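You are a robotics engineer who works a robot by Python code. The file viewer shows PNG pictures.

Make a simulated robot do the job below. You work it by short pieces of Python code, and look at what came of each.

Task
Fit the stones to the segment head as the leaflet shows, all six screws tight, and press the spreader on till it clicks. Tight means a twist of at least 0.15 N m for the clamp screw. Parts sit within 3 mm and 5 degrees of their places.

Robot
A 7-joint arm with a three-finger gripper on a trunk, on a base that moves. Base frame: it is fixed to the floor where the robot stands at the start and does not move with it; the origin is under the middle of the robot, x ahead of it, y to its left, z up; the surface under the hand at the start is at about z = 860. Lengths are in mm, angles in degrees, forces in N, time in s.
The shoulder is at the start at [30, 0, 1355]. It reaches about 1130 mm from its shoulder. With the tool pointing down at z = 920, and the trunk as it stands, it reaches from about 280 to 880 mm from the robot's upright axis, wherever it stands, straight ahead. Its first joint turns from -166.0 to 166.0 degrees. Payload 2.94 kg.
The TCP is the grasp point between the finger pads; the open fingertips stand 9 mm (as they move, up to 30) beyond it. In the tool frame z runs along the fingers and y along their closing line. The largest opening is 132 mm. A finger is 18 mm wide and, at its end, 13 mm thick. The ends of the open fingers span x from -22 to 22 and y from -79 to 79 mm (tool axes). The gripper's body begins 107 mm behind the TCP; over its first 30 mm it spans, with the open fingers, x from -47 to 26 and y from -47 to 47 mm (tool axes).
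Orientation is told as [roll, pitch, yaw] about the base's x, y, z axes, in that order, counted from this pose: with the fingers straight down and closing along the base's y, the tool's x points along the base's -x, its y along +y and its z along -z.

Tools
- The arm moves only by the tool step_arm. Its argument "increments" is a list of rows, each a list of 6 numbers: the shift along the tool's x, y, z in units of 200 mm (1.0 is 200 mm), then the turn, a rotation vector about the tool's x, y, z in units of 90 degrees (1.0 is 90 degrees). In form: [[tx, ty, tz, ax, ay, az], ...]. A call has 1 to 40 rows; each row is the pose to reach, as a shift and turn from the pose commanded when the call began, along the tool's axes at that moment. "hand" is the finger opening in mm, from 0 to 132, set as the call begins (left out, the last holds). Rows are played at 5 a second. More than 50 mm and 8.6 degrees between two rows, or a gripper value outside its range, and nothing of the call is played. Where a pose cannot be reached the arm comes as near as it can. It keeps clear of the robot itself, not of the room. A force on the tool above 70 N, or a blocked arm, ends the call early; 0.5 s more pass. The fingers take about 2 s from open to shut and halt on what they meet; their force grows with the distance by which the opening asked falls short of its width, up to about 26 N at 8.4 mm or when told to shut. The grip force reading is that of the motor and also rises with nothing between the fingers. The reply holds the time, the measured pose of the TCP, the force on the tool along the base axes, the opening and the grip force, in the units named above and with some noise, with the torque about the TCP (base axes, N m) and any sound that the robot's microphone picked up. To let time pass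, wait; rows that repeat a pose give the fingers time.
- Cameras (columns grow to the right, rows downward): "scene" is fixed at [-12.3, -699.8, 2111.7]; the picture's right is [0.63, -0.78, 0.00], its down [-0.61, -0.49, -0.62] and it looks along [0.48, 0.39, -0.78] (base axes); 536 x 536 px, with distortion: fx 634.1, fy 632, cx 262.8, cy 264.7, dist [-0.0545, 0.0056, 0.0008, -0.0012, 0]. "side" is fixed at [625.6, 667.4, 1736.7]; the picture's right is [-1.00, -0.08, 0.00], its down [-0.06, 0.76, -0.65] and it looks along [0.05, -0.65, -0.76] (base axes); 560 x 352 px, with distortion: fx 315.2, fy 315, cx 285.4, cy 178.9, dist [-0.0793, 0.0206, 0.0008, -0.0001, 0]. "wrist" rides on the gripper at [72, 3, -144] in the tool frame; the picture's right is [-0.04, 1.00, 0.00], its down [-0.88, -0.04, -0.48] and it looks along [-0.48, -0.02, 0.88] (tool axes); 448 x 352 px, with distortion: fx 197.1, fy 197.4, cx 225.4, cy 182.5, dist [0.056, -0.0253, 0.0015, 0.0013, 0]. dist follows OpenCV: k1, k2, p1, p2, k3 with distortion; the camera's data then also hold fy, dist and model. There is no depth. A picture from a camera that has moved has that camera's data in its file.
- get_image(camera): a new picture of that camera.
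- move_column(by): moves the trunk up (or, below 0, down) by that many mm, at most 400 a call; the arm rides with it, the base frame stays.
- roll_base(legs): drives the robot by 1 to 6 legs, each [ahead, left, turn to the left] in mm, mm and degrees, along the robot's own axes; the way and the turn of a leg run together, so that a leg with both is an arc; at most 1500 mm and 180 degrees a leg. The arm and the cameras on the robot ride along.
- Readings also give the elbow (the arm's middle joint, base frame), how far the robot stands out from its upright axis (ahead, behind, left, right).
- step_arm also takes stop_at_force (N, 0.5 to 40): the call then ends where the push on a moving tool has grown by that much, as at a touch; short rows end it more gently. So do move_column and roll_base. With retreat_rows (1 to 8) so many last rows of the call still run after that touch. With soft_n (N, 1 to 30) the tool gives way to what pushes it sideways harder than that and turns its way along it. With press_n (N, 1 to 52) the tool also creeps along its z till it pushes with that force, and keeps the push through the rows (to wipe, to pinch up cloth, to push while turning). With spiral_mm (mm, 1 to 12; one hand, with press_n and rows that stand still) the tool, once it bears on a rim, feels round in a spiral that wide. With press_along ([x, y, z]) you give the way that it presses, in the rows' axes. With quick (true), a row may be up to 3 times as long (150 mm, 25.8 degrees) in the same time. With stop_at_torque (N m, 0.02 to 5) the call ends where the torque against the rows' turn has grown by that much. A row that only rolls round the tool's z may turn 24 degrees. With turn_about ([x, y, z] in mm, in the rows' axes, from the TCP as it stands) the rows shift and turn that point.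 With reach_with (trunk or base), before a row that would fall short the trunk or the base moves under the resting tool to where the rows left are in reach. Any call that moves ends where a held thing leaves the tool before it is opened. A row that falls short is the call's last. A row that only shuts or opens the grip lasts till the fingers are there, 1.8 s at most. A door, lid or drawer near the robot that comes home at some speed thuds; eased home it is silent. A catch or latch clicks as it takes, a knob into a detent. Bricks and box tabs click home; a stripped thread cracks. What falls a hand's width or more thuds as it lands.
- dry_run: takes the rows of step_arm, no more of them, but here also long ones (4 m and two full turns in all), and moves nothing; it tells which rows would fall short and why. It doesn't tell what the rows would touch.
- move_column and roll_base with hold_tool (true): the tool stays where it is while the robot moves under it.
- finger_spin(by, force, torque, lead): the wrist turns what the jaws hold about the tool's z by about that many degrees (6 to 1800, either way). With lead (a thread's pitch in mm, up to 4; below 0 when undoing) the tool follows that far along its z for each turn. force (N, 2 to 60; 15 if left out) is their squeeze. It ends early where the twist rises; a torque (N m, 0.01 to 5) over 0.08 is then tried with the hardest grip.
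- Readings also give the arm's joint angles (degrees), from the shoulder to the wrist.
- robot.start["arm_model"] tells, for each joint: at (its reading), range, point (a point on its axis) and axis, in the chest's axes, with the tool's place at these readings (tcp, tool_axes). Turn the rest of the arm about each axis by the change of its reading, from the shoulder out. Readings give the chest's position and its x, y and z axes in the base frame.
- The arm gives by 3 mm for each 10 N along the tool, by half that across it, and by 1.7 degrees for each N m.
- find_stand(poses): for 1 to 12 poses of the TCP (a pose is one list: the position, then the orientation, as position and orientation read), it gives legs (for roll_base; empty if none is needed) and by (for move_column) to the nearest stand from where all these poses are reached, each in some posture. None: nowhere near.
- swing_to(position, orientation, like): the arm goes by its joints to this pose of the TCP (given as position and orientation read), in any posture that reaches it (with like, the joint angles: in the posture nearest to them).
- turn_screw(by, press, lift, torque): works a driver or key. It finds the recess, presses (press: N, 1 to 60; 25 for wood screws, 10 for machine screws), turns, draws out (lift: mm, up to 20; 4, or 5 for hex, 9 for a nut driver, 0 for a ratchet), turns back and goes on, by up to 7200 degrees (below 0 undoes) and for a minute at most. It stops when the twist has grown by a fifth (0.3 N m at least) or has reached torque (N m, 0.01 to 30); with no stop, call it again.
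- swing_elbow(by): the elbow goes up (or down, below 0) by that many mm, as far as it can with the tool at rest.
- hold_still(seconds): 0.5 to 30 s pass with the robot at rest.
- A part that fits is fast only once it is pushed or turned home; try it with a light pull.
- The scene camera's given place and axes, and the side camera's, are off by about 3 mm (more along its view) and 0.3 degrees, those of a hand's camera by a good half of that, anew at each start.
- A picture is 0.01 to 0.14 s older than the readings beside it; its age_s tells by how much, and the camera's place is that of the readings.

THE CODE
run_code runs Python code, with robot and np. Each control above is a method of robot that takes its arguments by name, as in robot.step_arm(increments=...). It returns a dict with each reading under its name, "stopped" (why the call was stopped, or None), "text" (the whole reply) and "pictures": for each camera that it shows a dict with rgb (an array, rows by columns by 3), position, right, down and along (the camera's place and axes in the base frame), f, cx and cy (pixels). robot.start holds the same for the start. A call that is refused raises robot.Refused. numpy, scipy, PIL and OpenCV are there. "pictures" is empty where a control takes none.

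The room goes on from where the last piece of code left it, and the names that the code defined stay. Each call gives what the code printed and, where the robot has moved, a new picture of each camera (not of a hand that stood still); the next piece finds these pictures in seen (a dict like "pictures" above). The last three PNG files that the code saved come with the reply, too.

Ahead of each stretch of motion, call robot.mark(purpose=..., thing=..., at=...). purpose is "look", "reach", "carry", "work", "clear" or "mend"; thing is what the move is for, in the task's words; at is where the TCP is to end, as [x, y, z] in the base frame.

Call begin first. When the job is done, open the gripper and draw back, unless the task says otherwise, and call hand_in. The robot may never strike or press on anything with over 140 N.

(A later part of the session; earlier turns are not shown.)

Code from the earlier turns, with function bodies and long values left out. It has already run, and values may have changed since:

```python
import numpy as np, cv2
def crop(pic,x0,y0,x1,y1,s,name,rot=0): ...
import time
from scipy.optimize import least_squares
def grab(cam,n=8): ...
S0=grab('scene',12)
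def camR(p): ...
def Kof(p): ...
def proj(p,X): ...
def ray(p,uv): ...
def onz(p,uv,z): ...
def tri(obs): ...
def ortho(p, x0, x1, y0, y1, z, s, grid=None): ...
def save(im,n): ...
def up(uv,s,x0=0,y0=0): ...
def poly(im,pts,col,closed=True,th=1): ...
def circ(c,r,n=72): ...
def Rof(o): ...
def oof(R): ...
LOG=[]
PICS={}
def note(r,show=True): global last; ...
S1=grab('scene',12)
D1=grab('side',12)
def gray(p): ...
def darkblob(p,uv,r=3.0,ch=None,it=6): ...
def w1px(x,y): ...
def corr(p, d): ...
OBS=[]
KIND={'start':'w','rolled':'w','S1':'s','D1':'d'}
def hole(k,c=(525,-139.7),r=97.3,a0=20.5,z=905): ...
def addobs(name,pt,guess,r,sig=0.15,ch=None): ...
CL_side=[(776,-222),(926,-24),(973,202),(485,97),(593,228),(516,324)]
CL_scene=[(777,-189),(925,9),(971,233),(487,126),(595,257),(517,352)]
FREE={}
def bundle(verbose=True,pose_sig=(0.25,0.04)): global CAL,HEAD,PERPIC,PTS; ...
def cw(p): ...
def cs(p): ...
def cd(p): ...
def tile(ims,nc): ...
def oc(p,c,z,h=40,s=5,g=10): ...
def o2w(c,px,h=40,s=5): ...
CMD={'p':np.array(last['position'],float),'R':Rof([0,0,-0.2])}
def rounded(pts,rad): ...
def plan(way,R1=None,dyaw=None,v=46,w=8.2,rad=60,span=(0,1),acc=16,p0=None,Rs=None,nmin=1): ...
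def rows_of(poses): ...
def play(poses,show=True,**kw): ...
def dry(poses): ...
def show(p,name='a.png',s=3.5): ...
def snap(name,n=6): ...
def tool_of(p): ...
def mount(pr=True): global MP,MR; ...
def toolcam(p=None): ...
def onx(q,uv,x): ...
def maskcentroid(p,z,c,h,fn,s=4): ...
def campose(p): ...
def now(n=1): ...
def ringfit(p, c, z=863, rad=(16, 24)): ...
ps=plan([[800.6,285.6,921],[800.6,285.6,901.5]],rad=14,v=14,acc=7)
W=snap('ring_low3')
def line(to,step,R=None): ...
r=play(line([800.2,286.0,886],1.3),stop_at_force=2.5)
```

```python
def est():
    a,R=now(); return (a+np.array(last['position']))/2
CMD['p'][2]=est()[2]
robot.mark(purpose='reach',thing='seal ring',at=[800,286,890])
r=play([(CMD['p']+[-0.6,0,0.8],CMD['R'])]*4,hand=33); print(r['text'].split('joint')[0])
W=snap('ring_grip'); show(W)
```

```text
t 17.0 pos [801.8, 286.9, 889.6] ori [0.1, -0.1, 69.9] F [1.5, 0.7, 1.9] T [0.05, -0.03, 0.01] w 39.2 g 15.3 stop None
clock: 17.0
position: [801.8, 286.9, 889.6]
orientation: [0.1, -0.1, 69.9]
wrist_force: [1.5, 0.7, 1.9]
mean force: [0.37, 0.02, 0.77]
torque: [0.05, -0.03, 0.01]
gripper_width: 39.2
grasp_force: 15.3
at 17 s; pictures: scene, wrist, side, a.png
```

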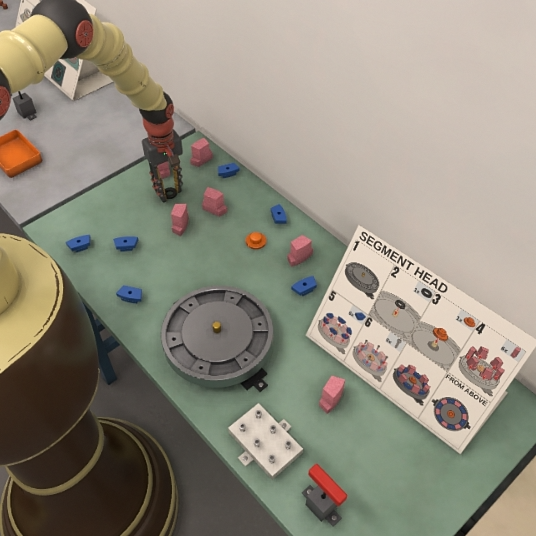

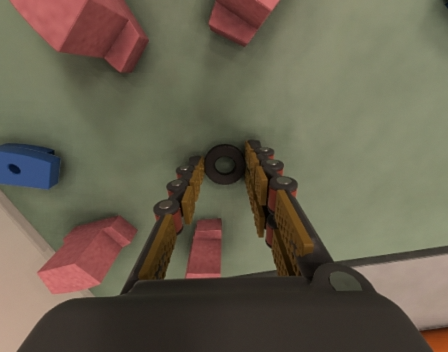

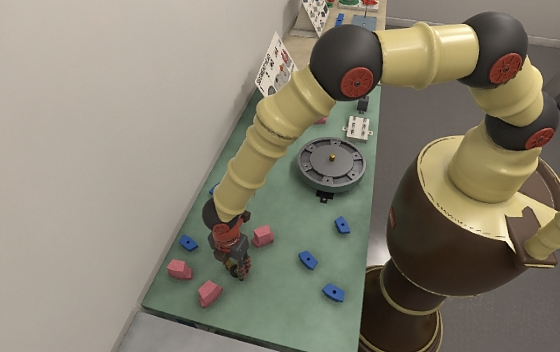

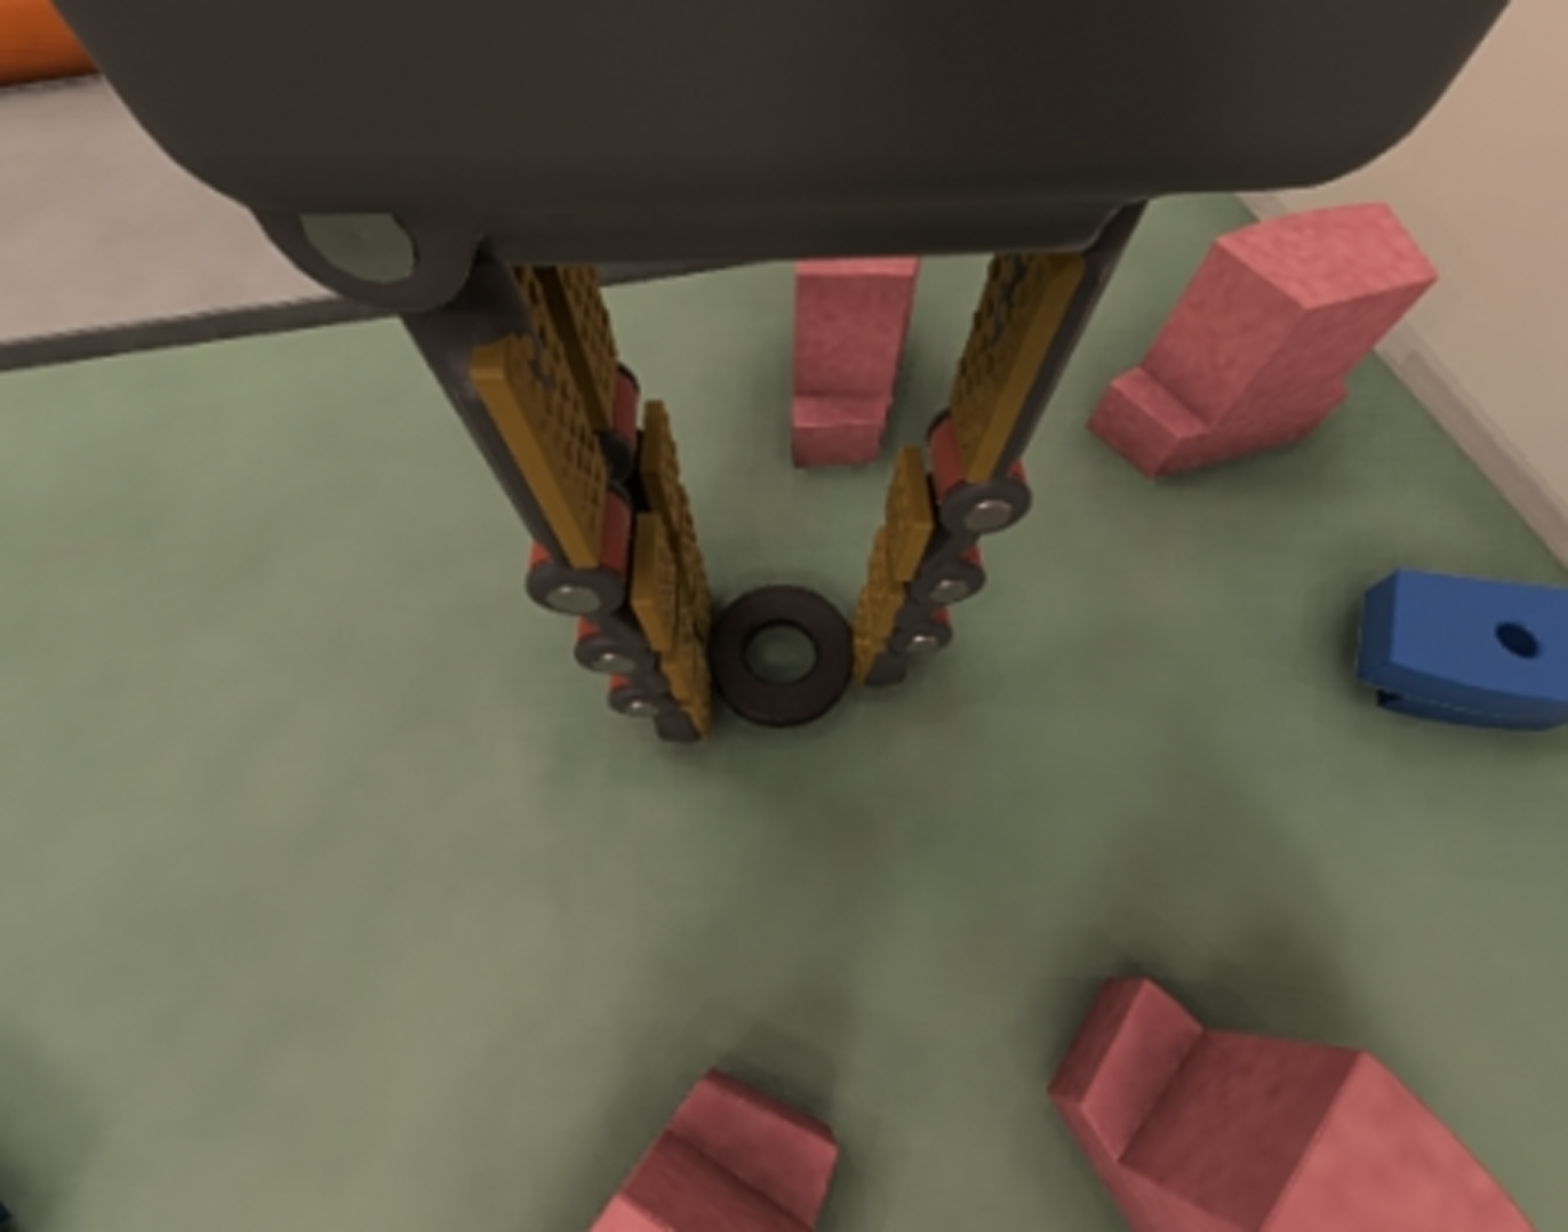

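```python
ZPRI={'ring':(863.0,0.7)}
def bundle(verbose=True,pose_sig=(0.5,0.06)):
    global CAL,PTS,HEAD,PERPIC
    wn=sorted({o[0] for o in OBS if KIND.get(o[0],'w')=='w'})
    cn=sorted({o[1] for o in OBS if o[1][0]=='C'}); fn=sorted({o[1] for o in OBS if o[1] in FREE})
    c0={f'C{k}':(np.array(CL_side[k])+CL_scene[k])/2 for k in range(6)}
    x0=np.r_[CAL['w'],CAL['s'],CAL['d'],HEAD,880,np.concatenate([c0[c] for c in cn]),np.concatenate([FREE[f] for f in fn]) if fn else [],np.zeros(6*len(wn))]
    def unpack(x):
        cal={'w':x[0:6],'s':x[6:12],'d':x[12:18]}; h=x[18:23]; zc=x[23]; i=24; pts={}
        for k in range(6): pts[f'H{k}']=hole(k,h[:2],h[2],h[3],h[4])
        for c in cn: pts[c]=np.r_[x[i:i+2],zc]; i+=2
        for f in fn: pts[f]=x[i:i+3]; i+=3
        pp={n:x[i+6*j:i+6*j+6] for j,n in enumerate(wn)}
        return cal,h,pts,pp
    byp={}
    for o in OBS: byp.setdefault(o[0],[]).append(o)
    def res(x,raw=False):
        cal,h,pts,pp=unpack(x); out=[]; rr={}
        for n,os in byp.items():
            k=KIND.get(n,'w'); d=cal[k]+(pp[n] if k=='w' else 0)
            q=corr(PICS[n],d); e=proj(q,np.array([pts[o[1]] for o in os]))-np.array([o[2] for o in os])
            if raw: rr[n]=[(o[1],ee.round(2).tolist()) for o,ee in zip(os,e)]
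            out.append((e/np.array([o[3] for o in os])[:,None]).ravel())
        if raw: return rr
        out.append(cal['w']/[1.7,1.7,3,.17,.17,.17]); out.append(cal['s']/[3,3,6,.3,.3,.3]); out.append(cal['d']/[3,3,6,.3,.3,.3])
        for n in wn: out.append(pp[n]/([pose_sig[0]]*3+[pose_sig[1]]*3))
        out.append([(pts[k][2]-v[0])/v[1] for k,v in ZPRI.items()])
        return np.concatenate(out)
    s=least_squares(res,x0,loss='soft_l1',f_scale=2.0)
    CAL,HEAD,PTS,PERPIC=unpack(s.x)
    sd=np.sqrt(np.diag(np.linalg.inv(s.jac.T@s.jac)))
    print('cost',round(s.cost,1),'n',len(s.fun)); print({k:v.round(2).tolist() for k,v in CAL.items()}); print('sd w',sd[:6].round(2)); print('head',HEAD.round(2),'sd',sd[18:23].round(2),'zc',s.x[23].round(1))
    if verbose is True:
        for k,v in PTS.items(): print(k,v.round(1))
    if verbose:
        for n,v in res(s.x,True).items():
            if verbose is True or n in verbose: print(n,v,PERPIC[n].round(2) if n in PERPIC else '')
OBS[:]=[o for o in OBS if not(o[0]=='S1' and o[1]=='C2')]
OBS[:]=[(o[0],o[1],o[2],0.5 if (o[1]=='C2' and o[0].startswith('ring')) else o[3]) for o in OBS]
bundle(False)
robot.mark(purpose='carry',thing='seal ring',at=[HEAD[0],HEAD[1],945])
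c=CMD['p']
ps=plan([[c[0],c[1],1005],[HEAD[0],HEAD[1],1020],[HEAD[0],HEAD[1],985]],Rof([0,0,20]),rad=[60,40],span=(0.12,0.9)); ps.append(ps[-1])
print(len(ps),dry(ps))
r=play(ps); W=snap('ring_hover'); print(campose(W)[0].round(2),oof(campose(W)[1]).round(2)); show(W)
```

```text
cost 13.7 n 145
{'w': [0.99, -0.19, -4.61, -0.09, 0.11, -0.1], 's': [2.3, -1.97, 2.01, 0.08, 0.18, 0.23], 'd': [-1.05, 2.22, -1.26, 0.06, 0.03, 0.11]}
sd w [1.2  1.08 1.22 0.09 0.1  0.1 ]
head [ 523.26 -138.83   97.04   20.57  910.58] sd [1.05 1.02 0.22 0.12 1.14] zc 880.0
18 every row is in reach
t 21.5 pos [526.0, -137.3, 984.5] ori [-0.2, 0.4, 19.9] F [-0.8, -0.1, -0.4] T [0.02, 0.04, 0.0] w 39.2 g 14.7 stop None
[ 525.41 -137.57  984.9 ] [-0.1   0.27 20.  ]
at 22 s; pictures: scene, wrist, side, a.png
```

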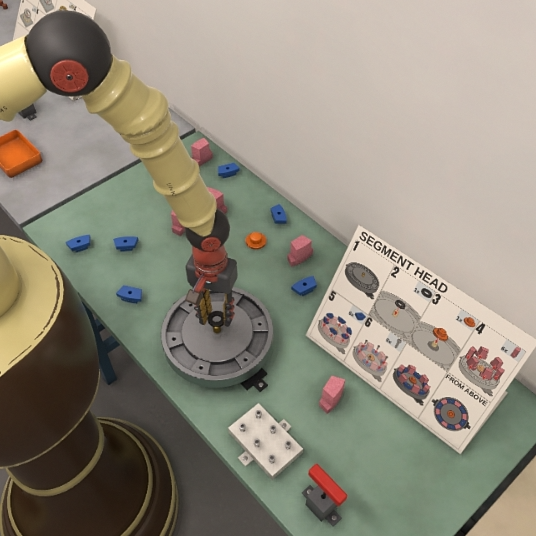

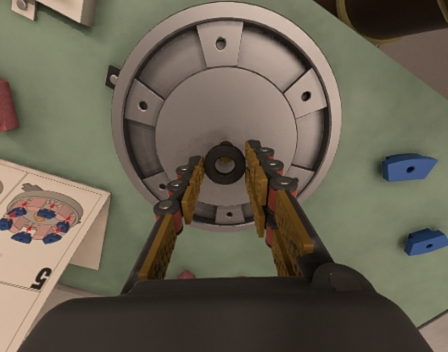

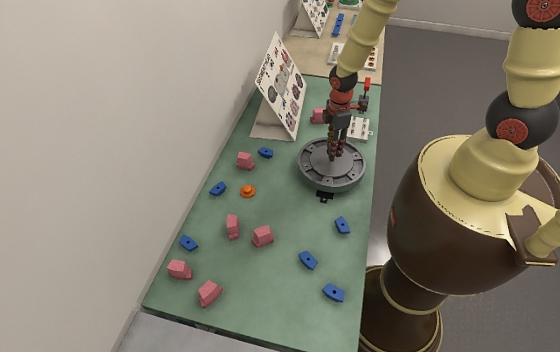

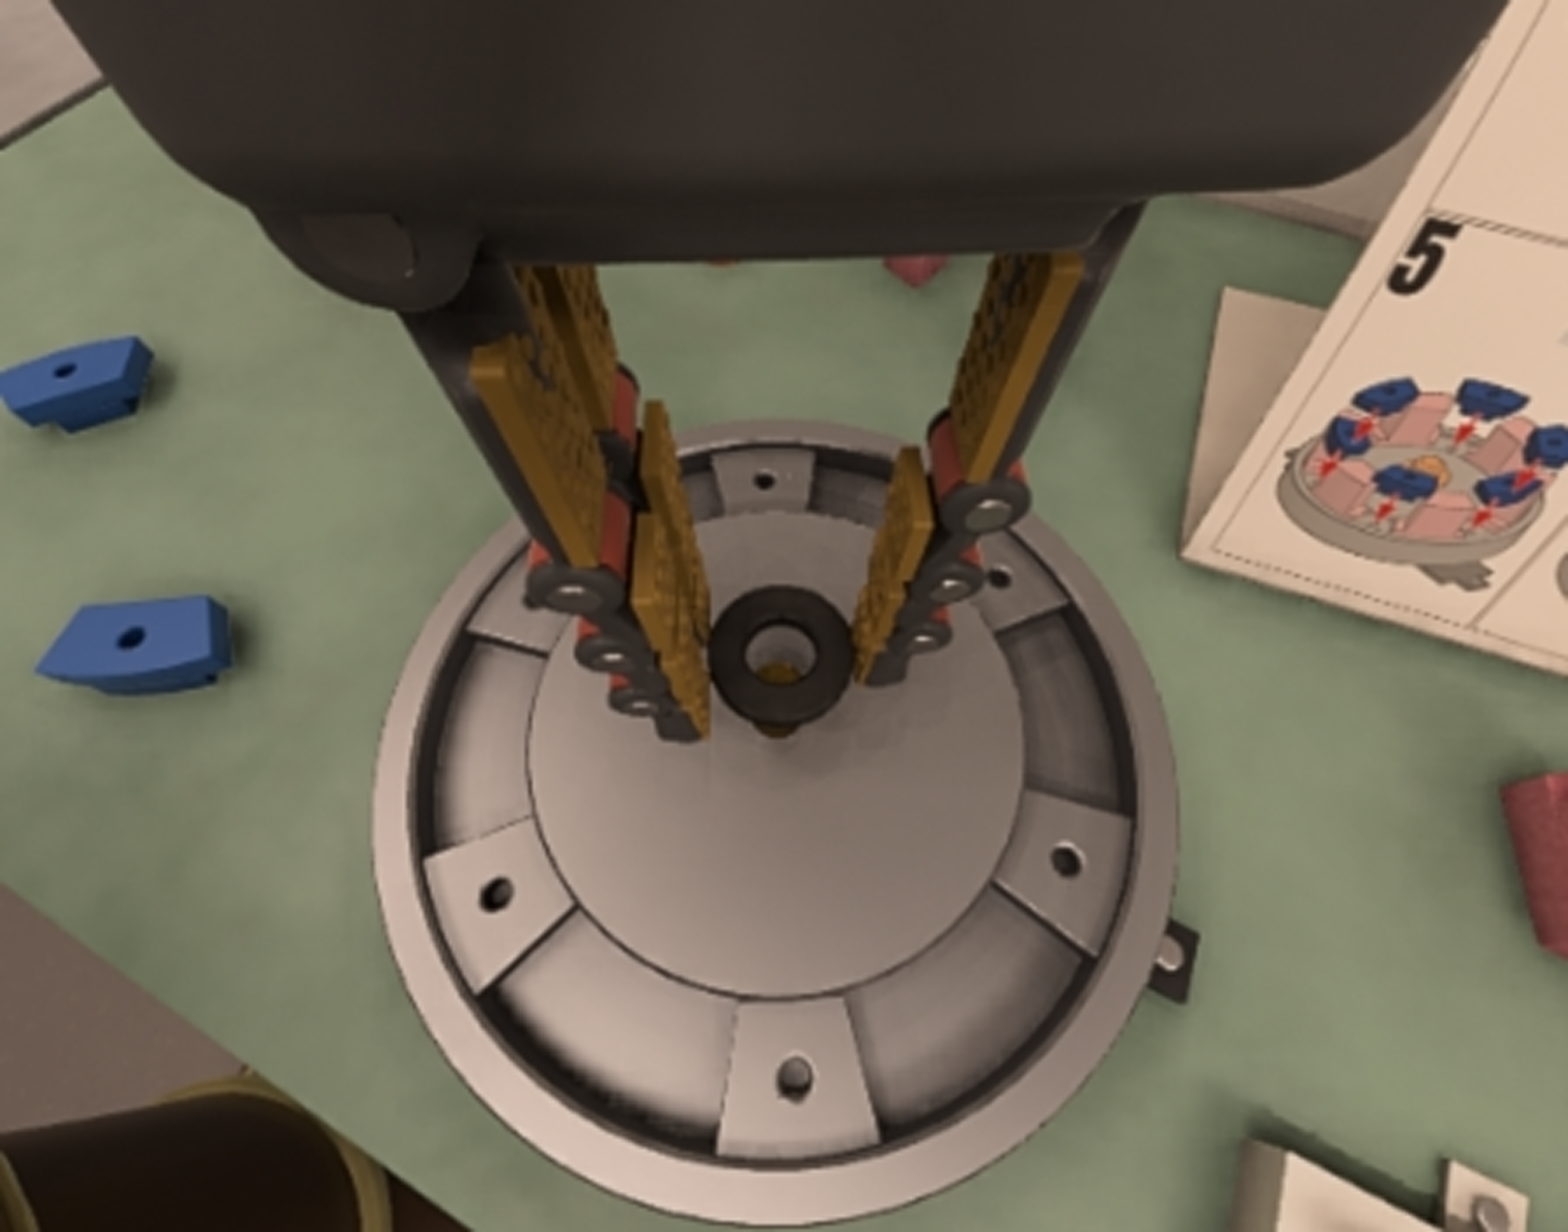

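```python
for k,r_ in [(0,3.5),(2,6.5),(3,7),(4,6.2),(5,4)]: addobs('ring_hover',f'H{k}',proj(cw(W),PTS[f'H{k}']),r_,sig=0.35)
addobs('ring_hover','C3',proj(cw(W),PTS['C3']),5.5,0.25,ch=2); addobs('ring_hover','C4',proj(cw(W),PTS['C4']),4,0.25,ch=2)
bundle(['ring_hover'])
def cwp(n): return corr(PICS[n],CAL['w']+PERPIC.get(n,0))
def overlay(im,c,h,s,X,col=(0,255,255),closed=True):
    X=np.asarray(X); poly(im,np.c_[(c[1]+h-X[:,1])*s,(c[0]+h-X[:,0])*s],col,closed)
im=oc(cwp('ring_hover'),HEAD[:2],HEAD[4],135,5.5,135)
for k in range(6): overlay(im,HEAD[:2],135,5.5,circ(PTS[f'H{k}'],4.2))
save(im,'a.png')
```

```text
cost 17.1 n 165
{'w': [0.34, -0.07, -4.51, -0.09, 0.15, -0.06], 's': [2.45, -1.94, 1.19, 0.08, 0.18, 0.25], 'd': [-1.2, 2.14, -1.88, 0.06, 0.03, 0.12]}
sd w [1.09 1.02 1.16 0.08 0.09 0.09]
head [ 523.25 -138.94   97.1    20.56  910.62] sd [1.02 0.99 0.2  0.11 1.11] zc 880.0
ring_hover [('H0', [0.07, -0.06]), ('H2', [-0.1, -0.09]), ('H3', [-0.23, 0.48]), ('H4', [0.08, -0.32]), ('H5', [-0.17, -0.1]), ('C3', [0.15, 0.09]), ('C4', [-0.07, 0.01])] [-0.47  0.23  0.18 -0.02 -0.01  0.02]
at 22 s; pictures: a.png
```

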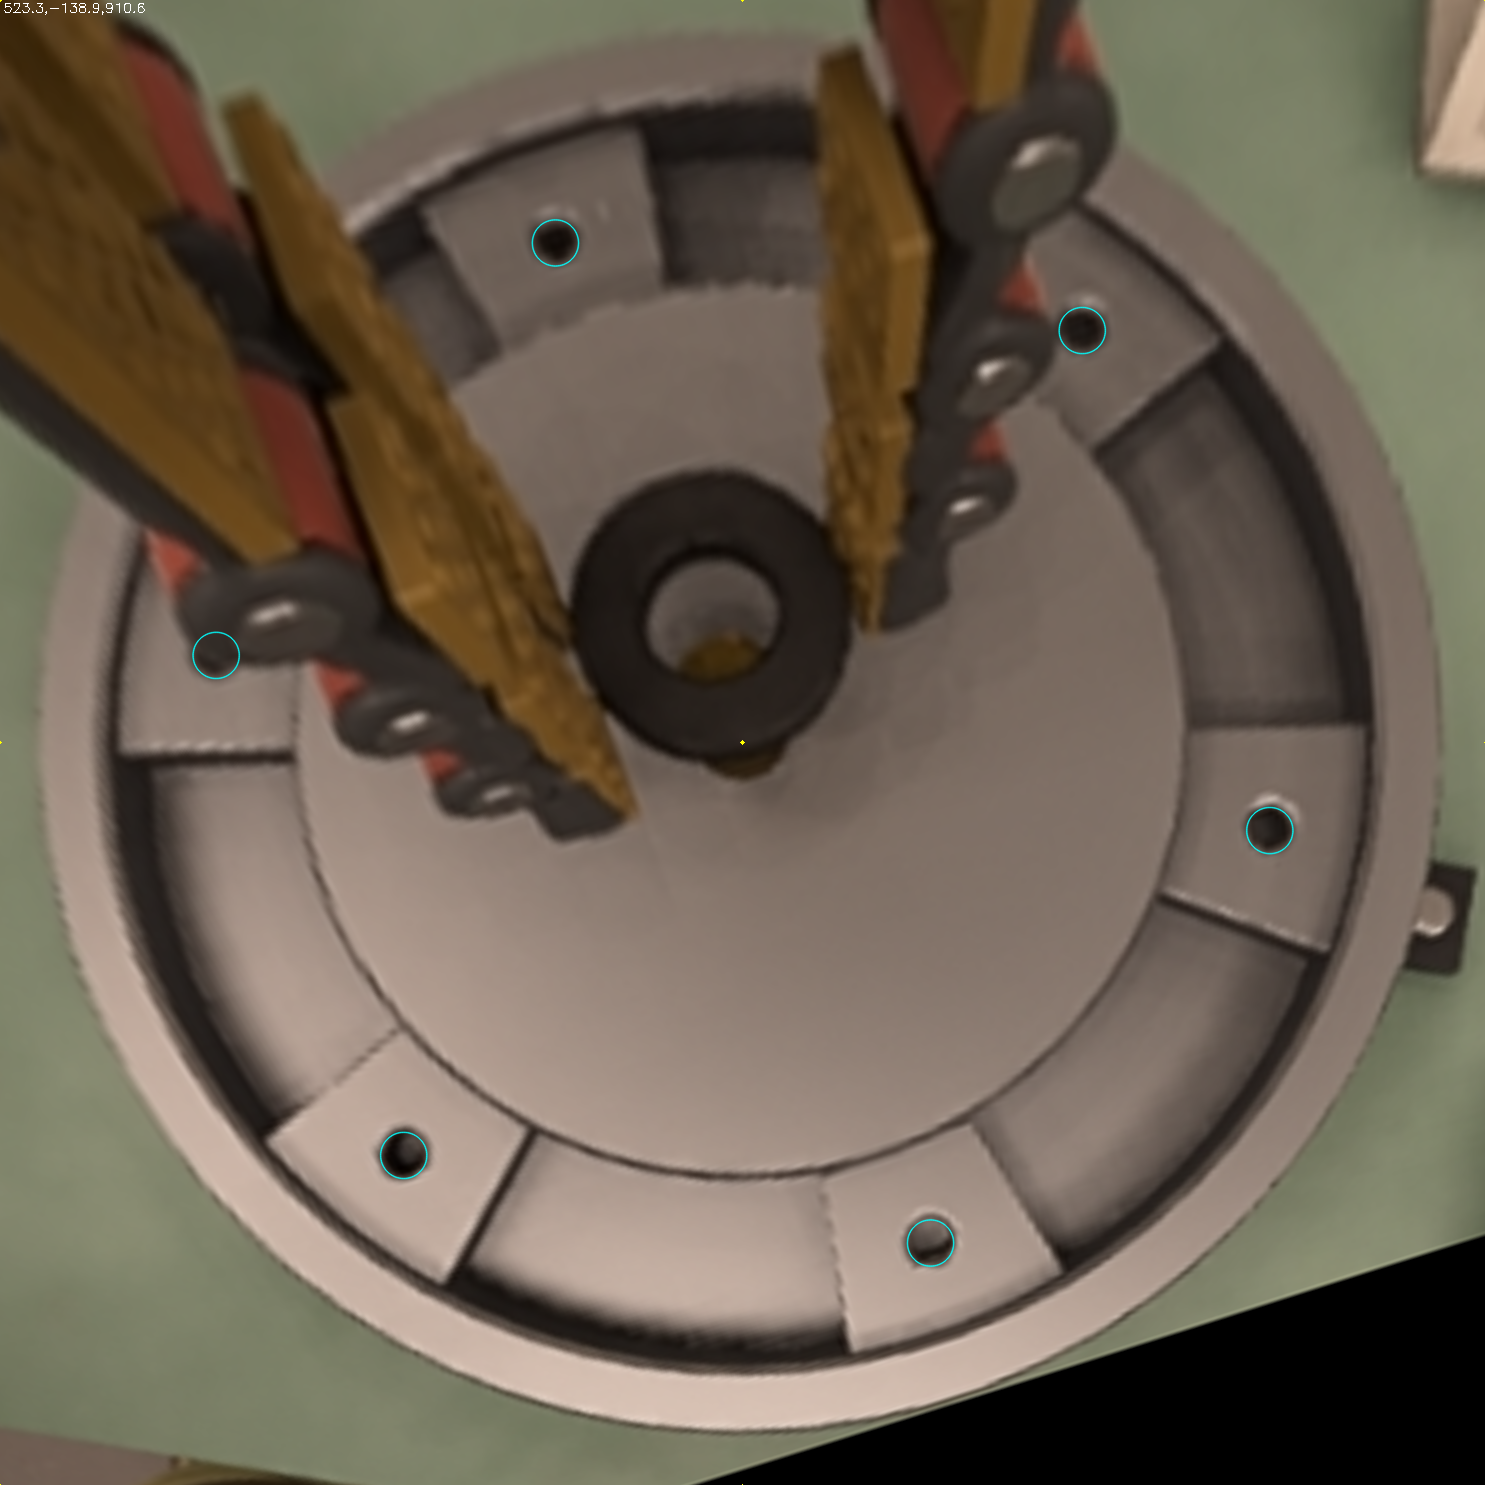

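```python
def edge_circle(p,c,z,r0,dr=2.5,pol=0,ch=None,angs=None,fixr=False,minq=0.0,ret=False):
    f=p['f32']; g=f.mean(2) if ch is None else (f@np.array(ch,np.float32) if np.ndim(ch) else f[...,ch]); g=np.ascontiguousarray(g,np.float32)
    c=np.array(c[:2],float); r=r0
    angs=np.arange(0,360,5) if angs is None else np.asarray(angs)
    for it in range(3):
        E=[];Q=[]
        for a in np.radians(angs):
            rs=np.arange(r-dr,r+dr,0.05); X=np.c_[c[0]+rs*np.cos(a),c[1]+rs*np.sin(a),np.full(len(rs),z)]
            uv=proj(p,X).astype(np.float32)
            if uv.min()<1 or uv[:,0].max()>g.shape[1]-2 or uv[:,1].max()>g.shape[0]-2: continue
            v=cv2.remap(g,uv[None,:,0],uv[None,:,1],cv2.INTER_CUBIC)[0]
            d=np.gradient(cv2.GaussianBlur(v[:,None],(1,41),7)[:,0]); d=d*pol if pol else np.abs(d)
            i=np.argmax(d)
            if 2<i<len(rs)-3: E.append(X[i,:2]); Q.append(d[i]*20)
        E=np.array(E);Q=np.array(Q); E=E[Q>minq*np.percentile(Q,80)]
        s=least_squares(lambda q:np.linalg.norm(E-q[:2],axis=1)-(r0 if fixr else q[2]),[*c,r],loss='cauchy',f_scale=0.3); c=s.x[:2]; r=r0 if fixr else s.x[2]
    out=np.r_[c,r].round(2)
    return (out,len(E),round(float(np.median(np.abs(s.fun))),2)) if not ret else (out,E)
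p=cwp('ring_hover'); tz=campose(PICS['ring_hover'])[0][2]
zr=tz-26.5
print('hole',edge_circle(p,(525.4,-137.6),zr,9,pol=-1,minq=0.5)); print('outer',edge_circle(p,(525.4,-137.6),zr,20.5,pol=1,minq=0.6))
for z in (911,913,915): print(z,'plateau',edge_circle(p,HEAD,z,79,3,pol=-1,angs=np.arange(100,320,3),minq=0.3),'rim',edge_circle(p,HEAD,z,126,3,pol=1,ch=[-1,1,0],angs=np.arange(70,330,3),minq=0.3))
for z in (911,913,915): print(z,'rolled rim',edge_circle(cwp('rolled'),HEAD,z,126,4,pol=1,ch=[-1,1,0],minq=0.3))
q=toolcam()
print('ring in tool', (Rof(W['ori']).T@(np.r_[edge_circle(cw(W),(525.4,-137.6),zr,9,pol=-1,minq=0.5)[0][:2],zr]-campose(W)[0])).round(2))
for n in ['rolled']:
    for z in (934,937,940): print(z,edge_circle(cwp(n),HEAD,z,8,3,pol=-1,ch=[1,0,-1],minq=0.5))
save(tile([oc(p_,HEAD[:2],z,25,8) for z in (935,938) for p_ in (cs(S1),cd(D1),cwp('rolled'))],3),'a.png')
```

```text
hole (array([ 525.62, -139.43,    9.22]), 51, 0.14)
outer (array([ 526.85, -139.23,   20.69]), 56, 0.2)
911 plateau (array([ 525.53, -138.47,   80.4 ]), 69, 0.05) rim (array([ 525.4 , -138.39,  127.3 ]), 76, 0.13)
913 plateau (array([ 524.89, -138.67,   79.67]), 69, 0.06) rim (array([ 524.86, -138.57,  126.22]), 76, 0.13)
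915 plateau (array([ 524.26, -138.87,   78.94]), 69, 0.05) rim (array([ 524.18, -138.77,  125.03]), 76, 0.12)
911 rolled rim (array([ 524.53, -137.99,  126.27]), 67, 0.44)
913 rolled rim (array([ 524.21, -138.48,  125.67]), 67, 0.41)
915 rolled rim (array([ 523.88, -139.07,  125.02]), 67, 0.44)
ring in tool [ 0.54 -1.21 26.51]
934 (array([ 524.23, -138.91,    8.26]), 72, 0.29)
937 (array([ 523.68, -139.57,    8.17]), 72, 0.32)
940 (array([ 523.17, -140.35,    8.14]), 72, 0.27)
at 22 s; pictures: a.png
```

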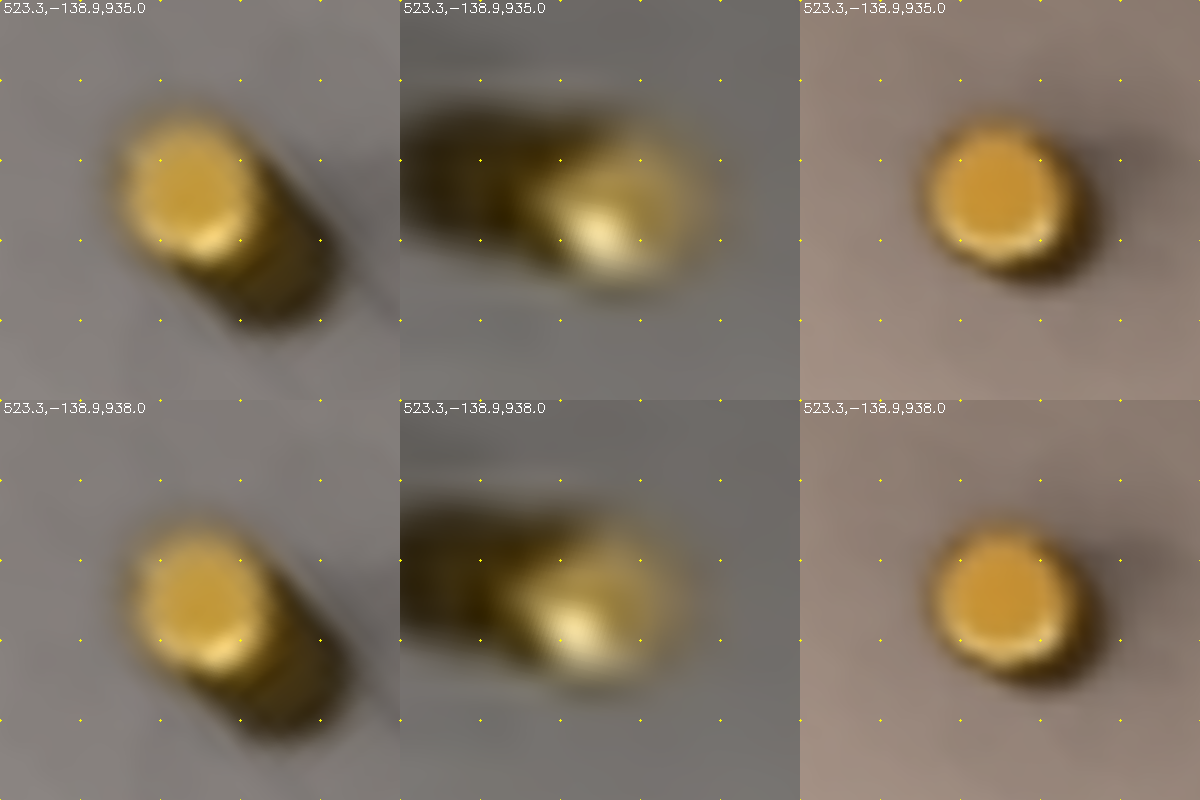

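```python
def chain(*legs):
    # legs: (target, step)
    out=[]; p=CMD['p'].copy()
    for to,step in legs:
        to=np.array(to,float); n=max(1,int(np.ceil(np.linalg.norm(to-p)/step-1e-6)))
        out+=[(p+(to-p)*(i+1)/n,CMD['R']) for i in range(n)]; p=to
    return out
def guarded(poses,F,**kw):
    z_err=CMD['p'][2]-est()[2]
    r=play(poses,stop_at_force=F,**kw)
    if r['stopped']:
        z=est()[2]; P=np.array([p for p,R in poses]); i=np.argmin(abs(P[:,2]-z)); CMD['p']=np.r_[P[i,:2],z]; CMD['R']=poses[i][1].copy()
    return r
x,y=CMD['p'][:2]+[-2.2,0.4]
r=guarded(chain(([x,y,973],4.5),([x,y,963],2.5),([x,y,949],4.5),([x,y,942],1.4)),4)
print(r['text'].split('joint')[0]); W=snap('ring_down'); print(campose(W)[0].round(2),oof(campose(W)[1]).round(2)); show(W)
```

```text
t 23.5 pos [523.0, -138.2, 966.0] ori [-0.2, 0.4, 19.9] F [-0.1, 0.6, -0.2] T [-0.02, 0.03, 0.02] w 39.2 g 15.2 stop stopped in row 8: the force on the tool changed by as much as was asked; the commanded pose now lies on the row's line, as far along as the tool got
clock: 23.5
position: [523.0, -138.2, 966.0]
orientation: [-0.2, 0.4, 19.9]
wrist_force: [-0.1, 0.6, -0.2]
torque: [-0.02, 0.03, 0.02]
gripper_width: 39.2
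grasp_force: 15.2

[ 523.54 -138.05  966.41] [ 0.02  0.17 19.97]
at 24 s; pictures: scene, wrist, side, a.png
```

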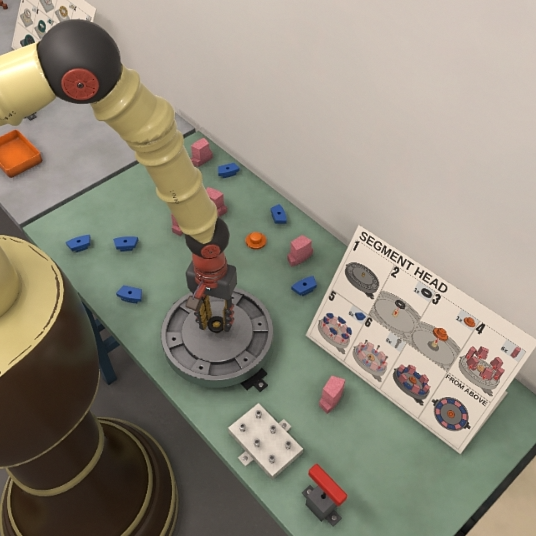

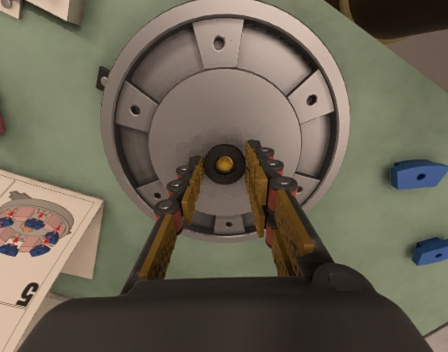

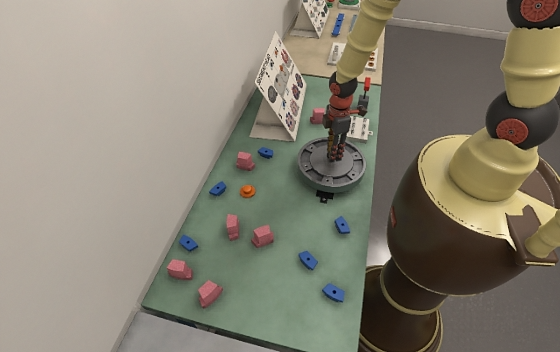

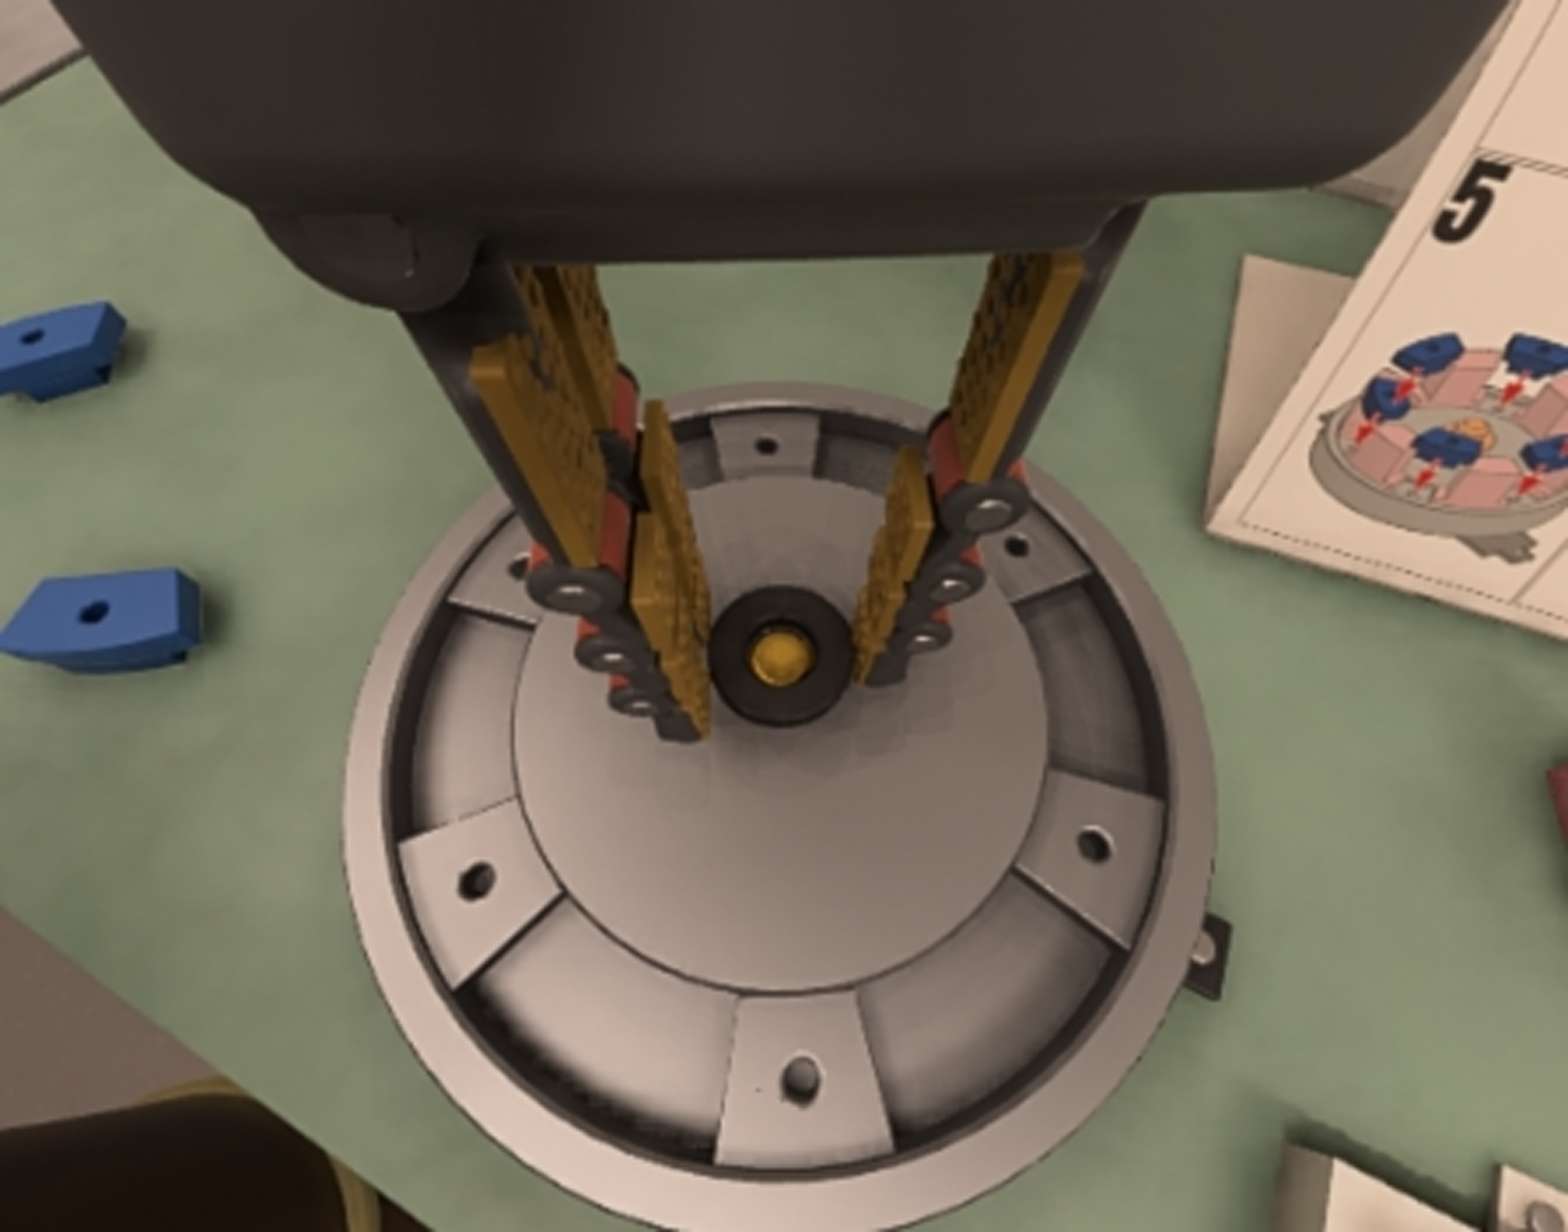

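```python
x,y=CMD['p'][:2]
r=guarded(chain(([x,y,949],3.5),([x,y,941],1.4)),7)
print(r['text'].split('joint')[0]); W=snap('ring_down2'); print(campose(W)[0].round(2),oof(campose(W)[1]).round(2)); show(W)
```

```text
t 25.9 pos [523.6, -137.7, 946.3] ori [0.1, 0.5, 20.1] F [-1.2, -0.4, -0.3] T [0.02, 0.03, 0.01] w 39.2 g 15.2 stop stopped in row 9: the force on the tool changed by as much as was asked; the commanded pose now lies on the row's line, as far along as the tool got
clock: 25.9
position: [523.6, -137.7, 946.3]
orientation: [0.1, 0.5, 20.1]
wrist_force: [-1.2, -0.4, -0.3]
torque: [0.02, 0.03, 0.01]
gripper_width: 39.2
grasp_force: 15.2

[ 524.52 -137.89  947.75] [ 0.13  0.46 20.11]
at 26 s; pictures: scene, wrist, side, a.png
```

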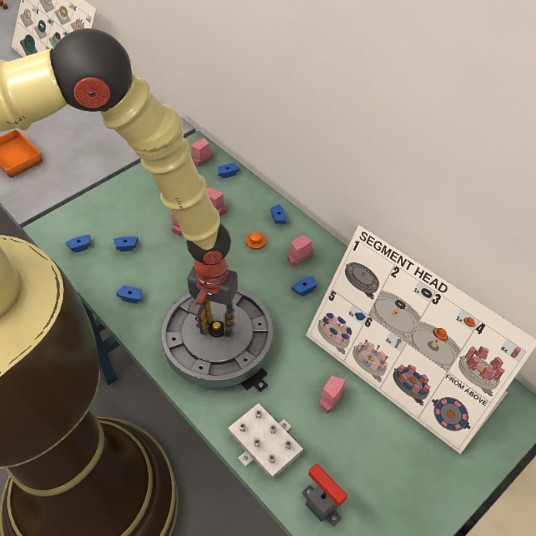

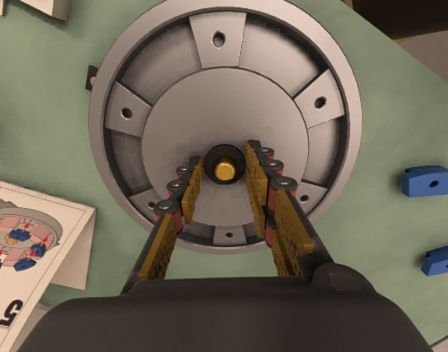

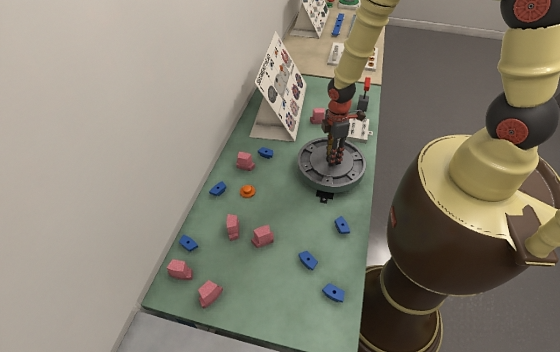

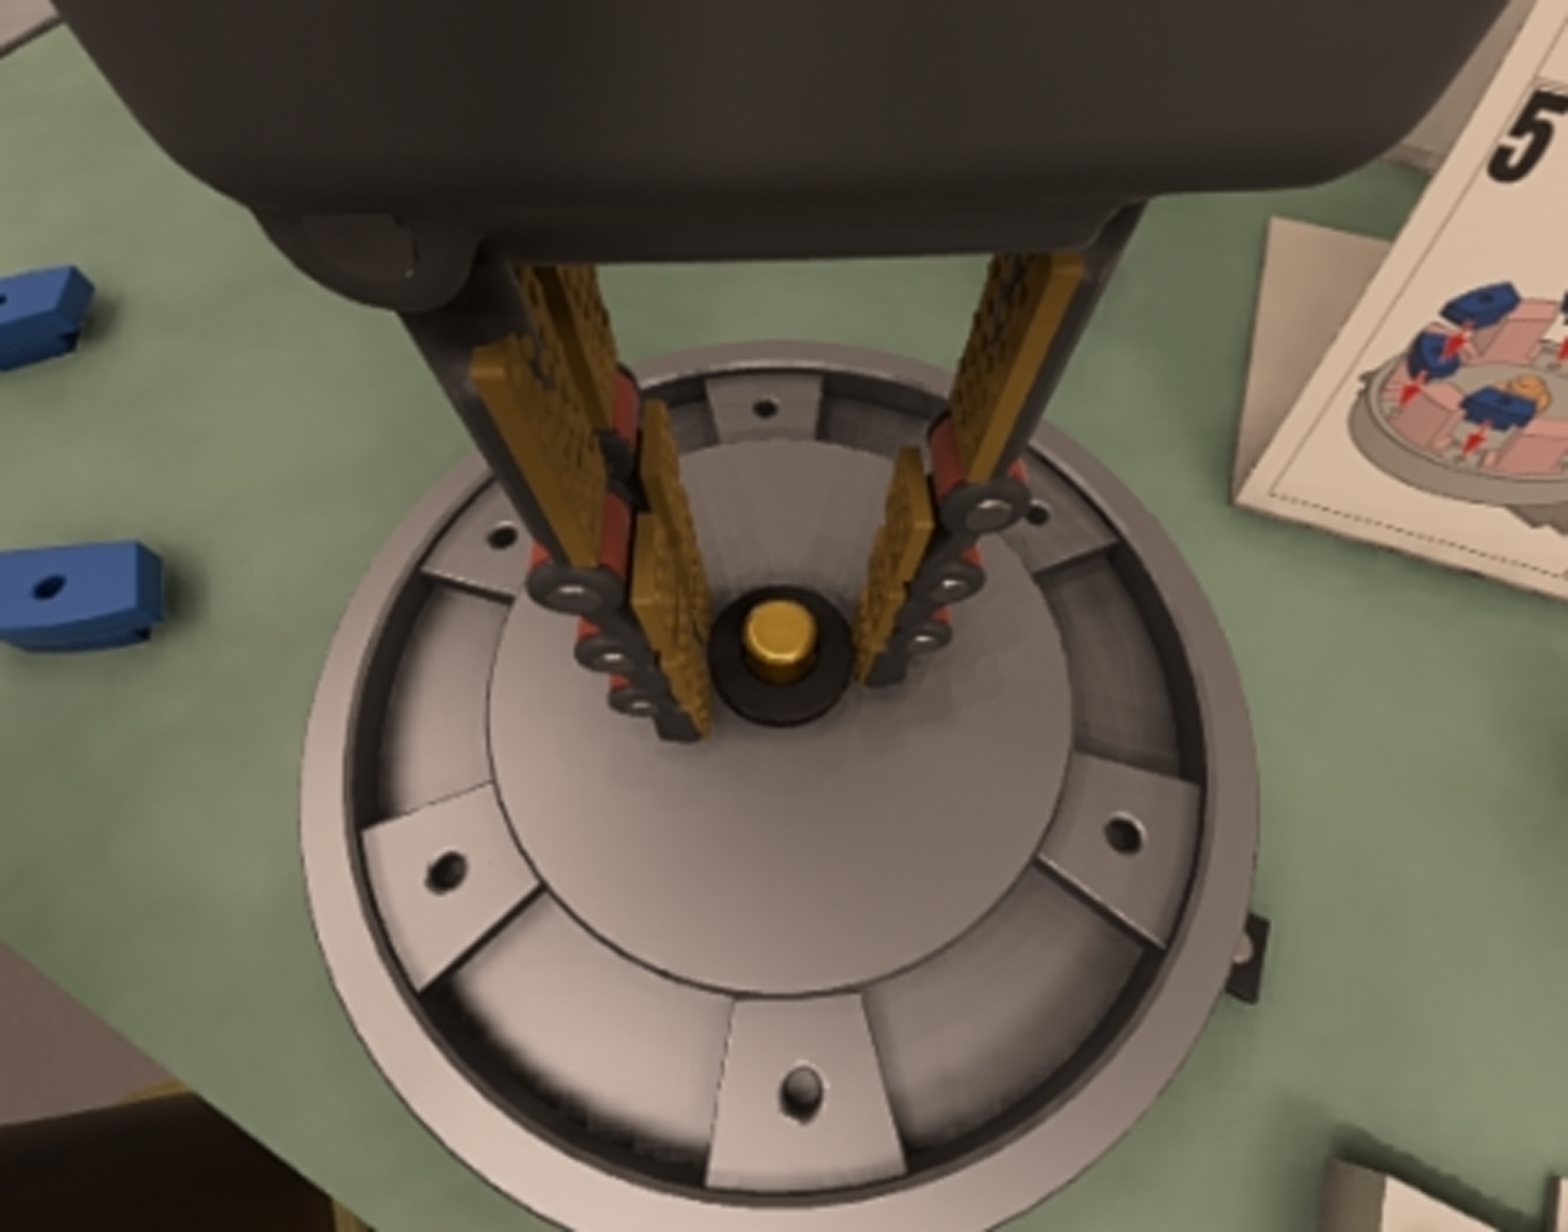

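```python
for z in (881,884,887):
    print(z,[edge_circle(p_,(815,-11),z,14,4,pol=-1,ch=[1,0,0],minq=0.5)[0] for p_ in (cs(S1 if False else S0),cd(D1),cwp('rolled'))])
robot.mark(purpose='clear',thing='seal ring',at=[524,-138,947])
r=play([(CMD['p'].copy(),CMD['R'])]*2,hand=52)
c=CMD['p']
robot.mark(purpose='reach',thing='spreader',at=[816,-11,900])
ps=plan([[c[0],c[1],1005],[816,-11,990],[816,-11,940]],rad=[35,45]); ps.append(ps[-1])
r=play(ps); W=snap('spr_above'); print(campose(W)[0].round(2),oof(campose(W)[1]).round(2)); show(W)
```

```text
881 [array([816.15, -10.54,  14.17]), array([817.14, -11.42,  14.68]), array([816.6 , -11.06,  15.06])]
884 [array([814.15, -12.22,  14.14]), array([818.02, -10.02,  15.82]), array([814.15, -12.63,  14.97])]
887 [array([812.16, -13.95,  14.13]), array([817.4 ,  -7.63,  15.75]), array([811.7 , -14.03,  14.82])]
t 27.1 pos [524.2, -138.0, 947.8] ori [0.4, 0.0, 20.0] F [0.2, -0.5, -0.3] T [0.04, -0.01, -0.01] w 51.5 g 0.1 stop None
t 30.5 pos [817.8, -11.1, 939.4] ori [0.0, 0.0, 20.0] F [0.3, 1.0, -0.5] T [0.03, -0.01, 0.02] w 51.5 g 0.1 stop None
[816.87 -10.32 939.1 ] [5.000e-02 2.000e-02 2.001e+01]
at 31 s; pictures: scene, wrist, side, a.png
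```

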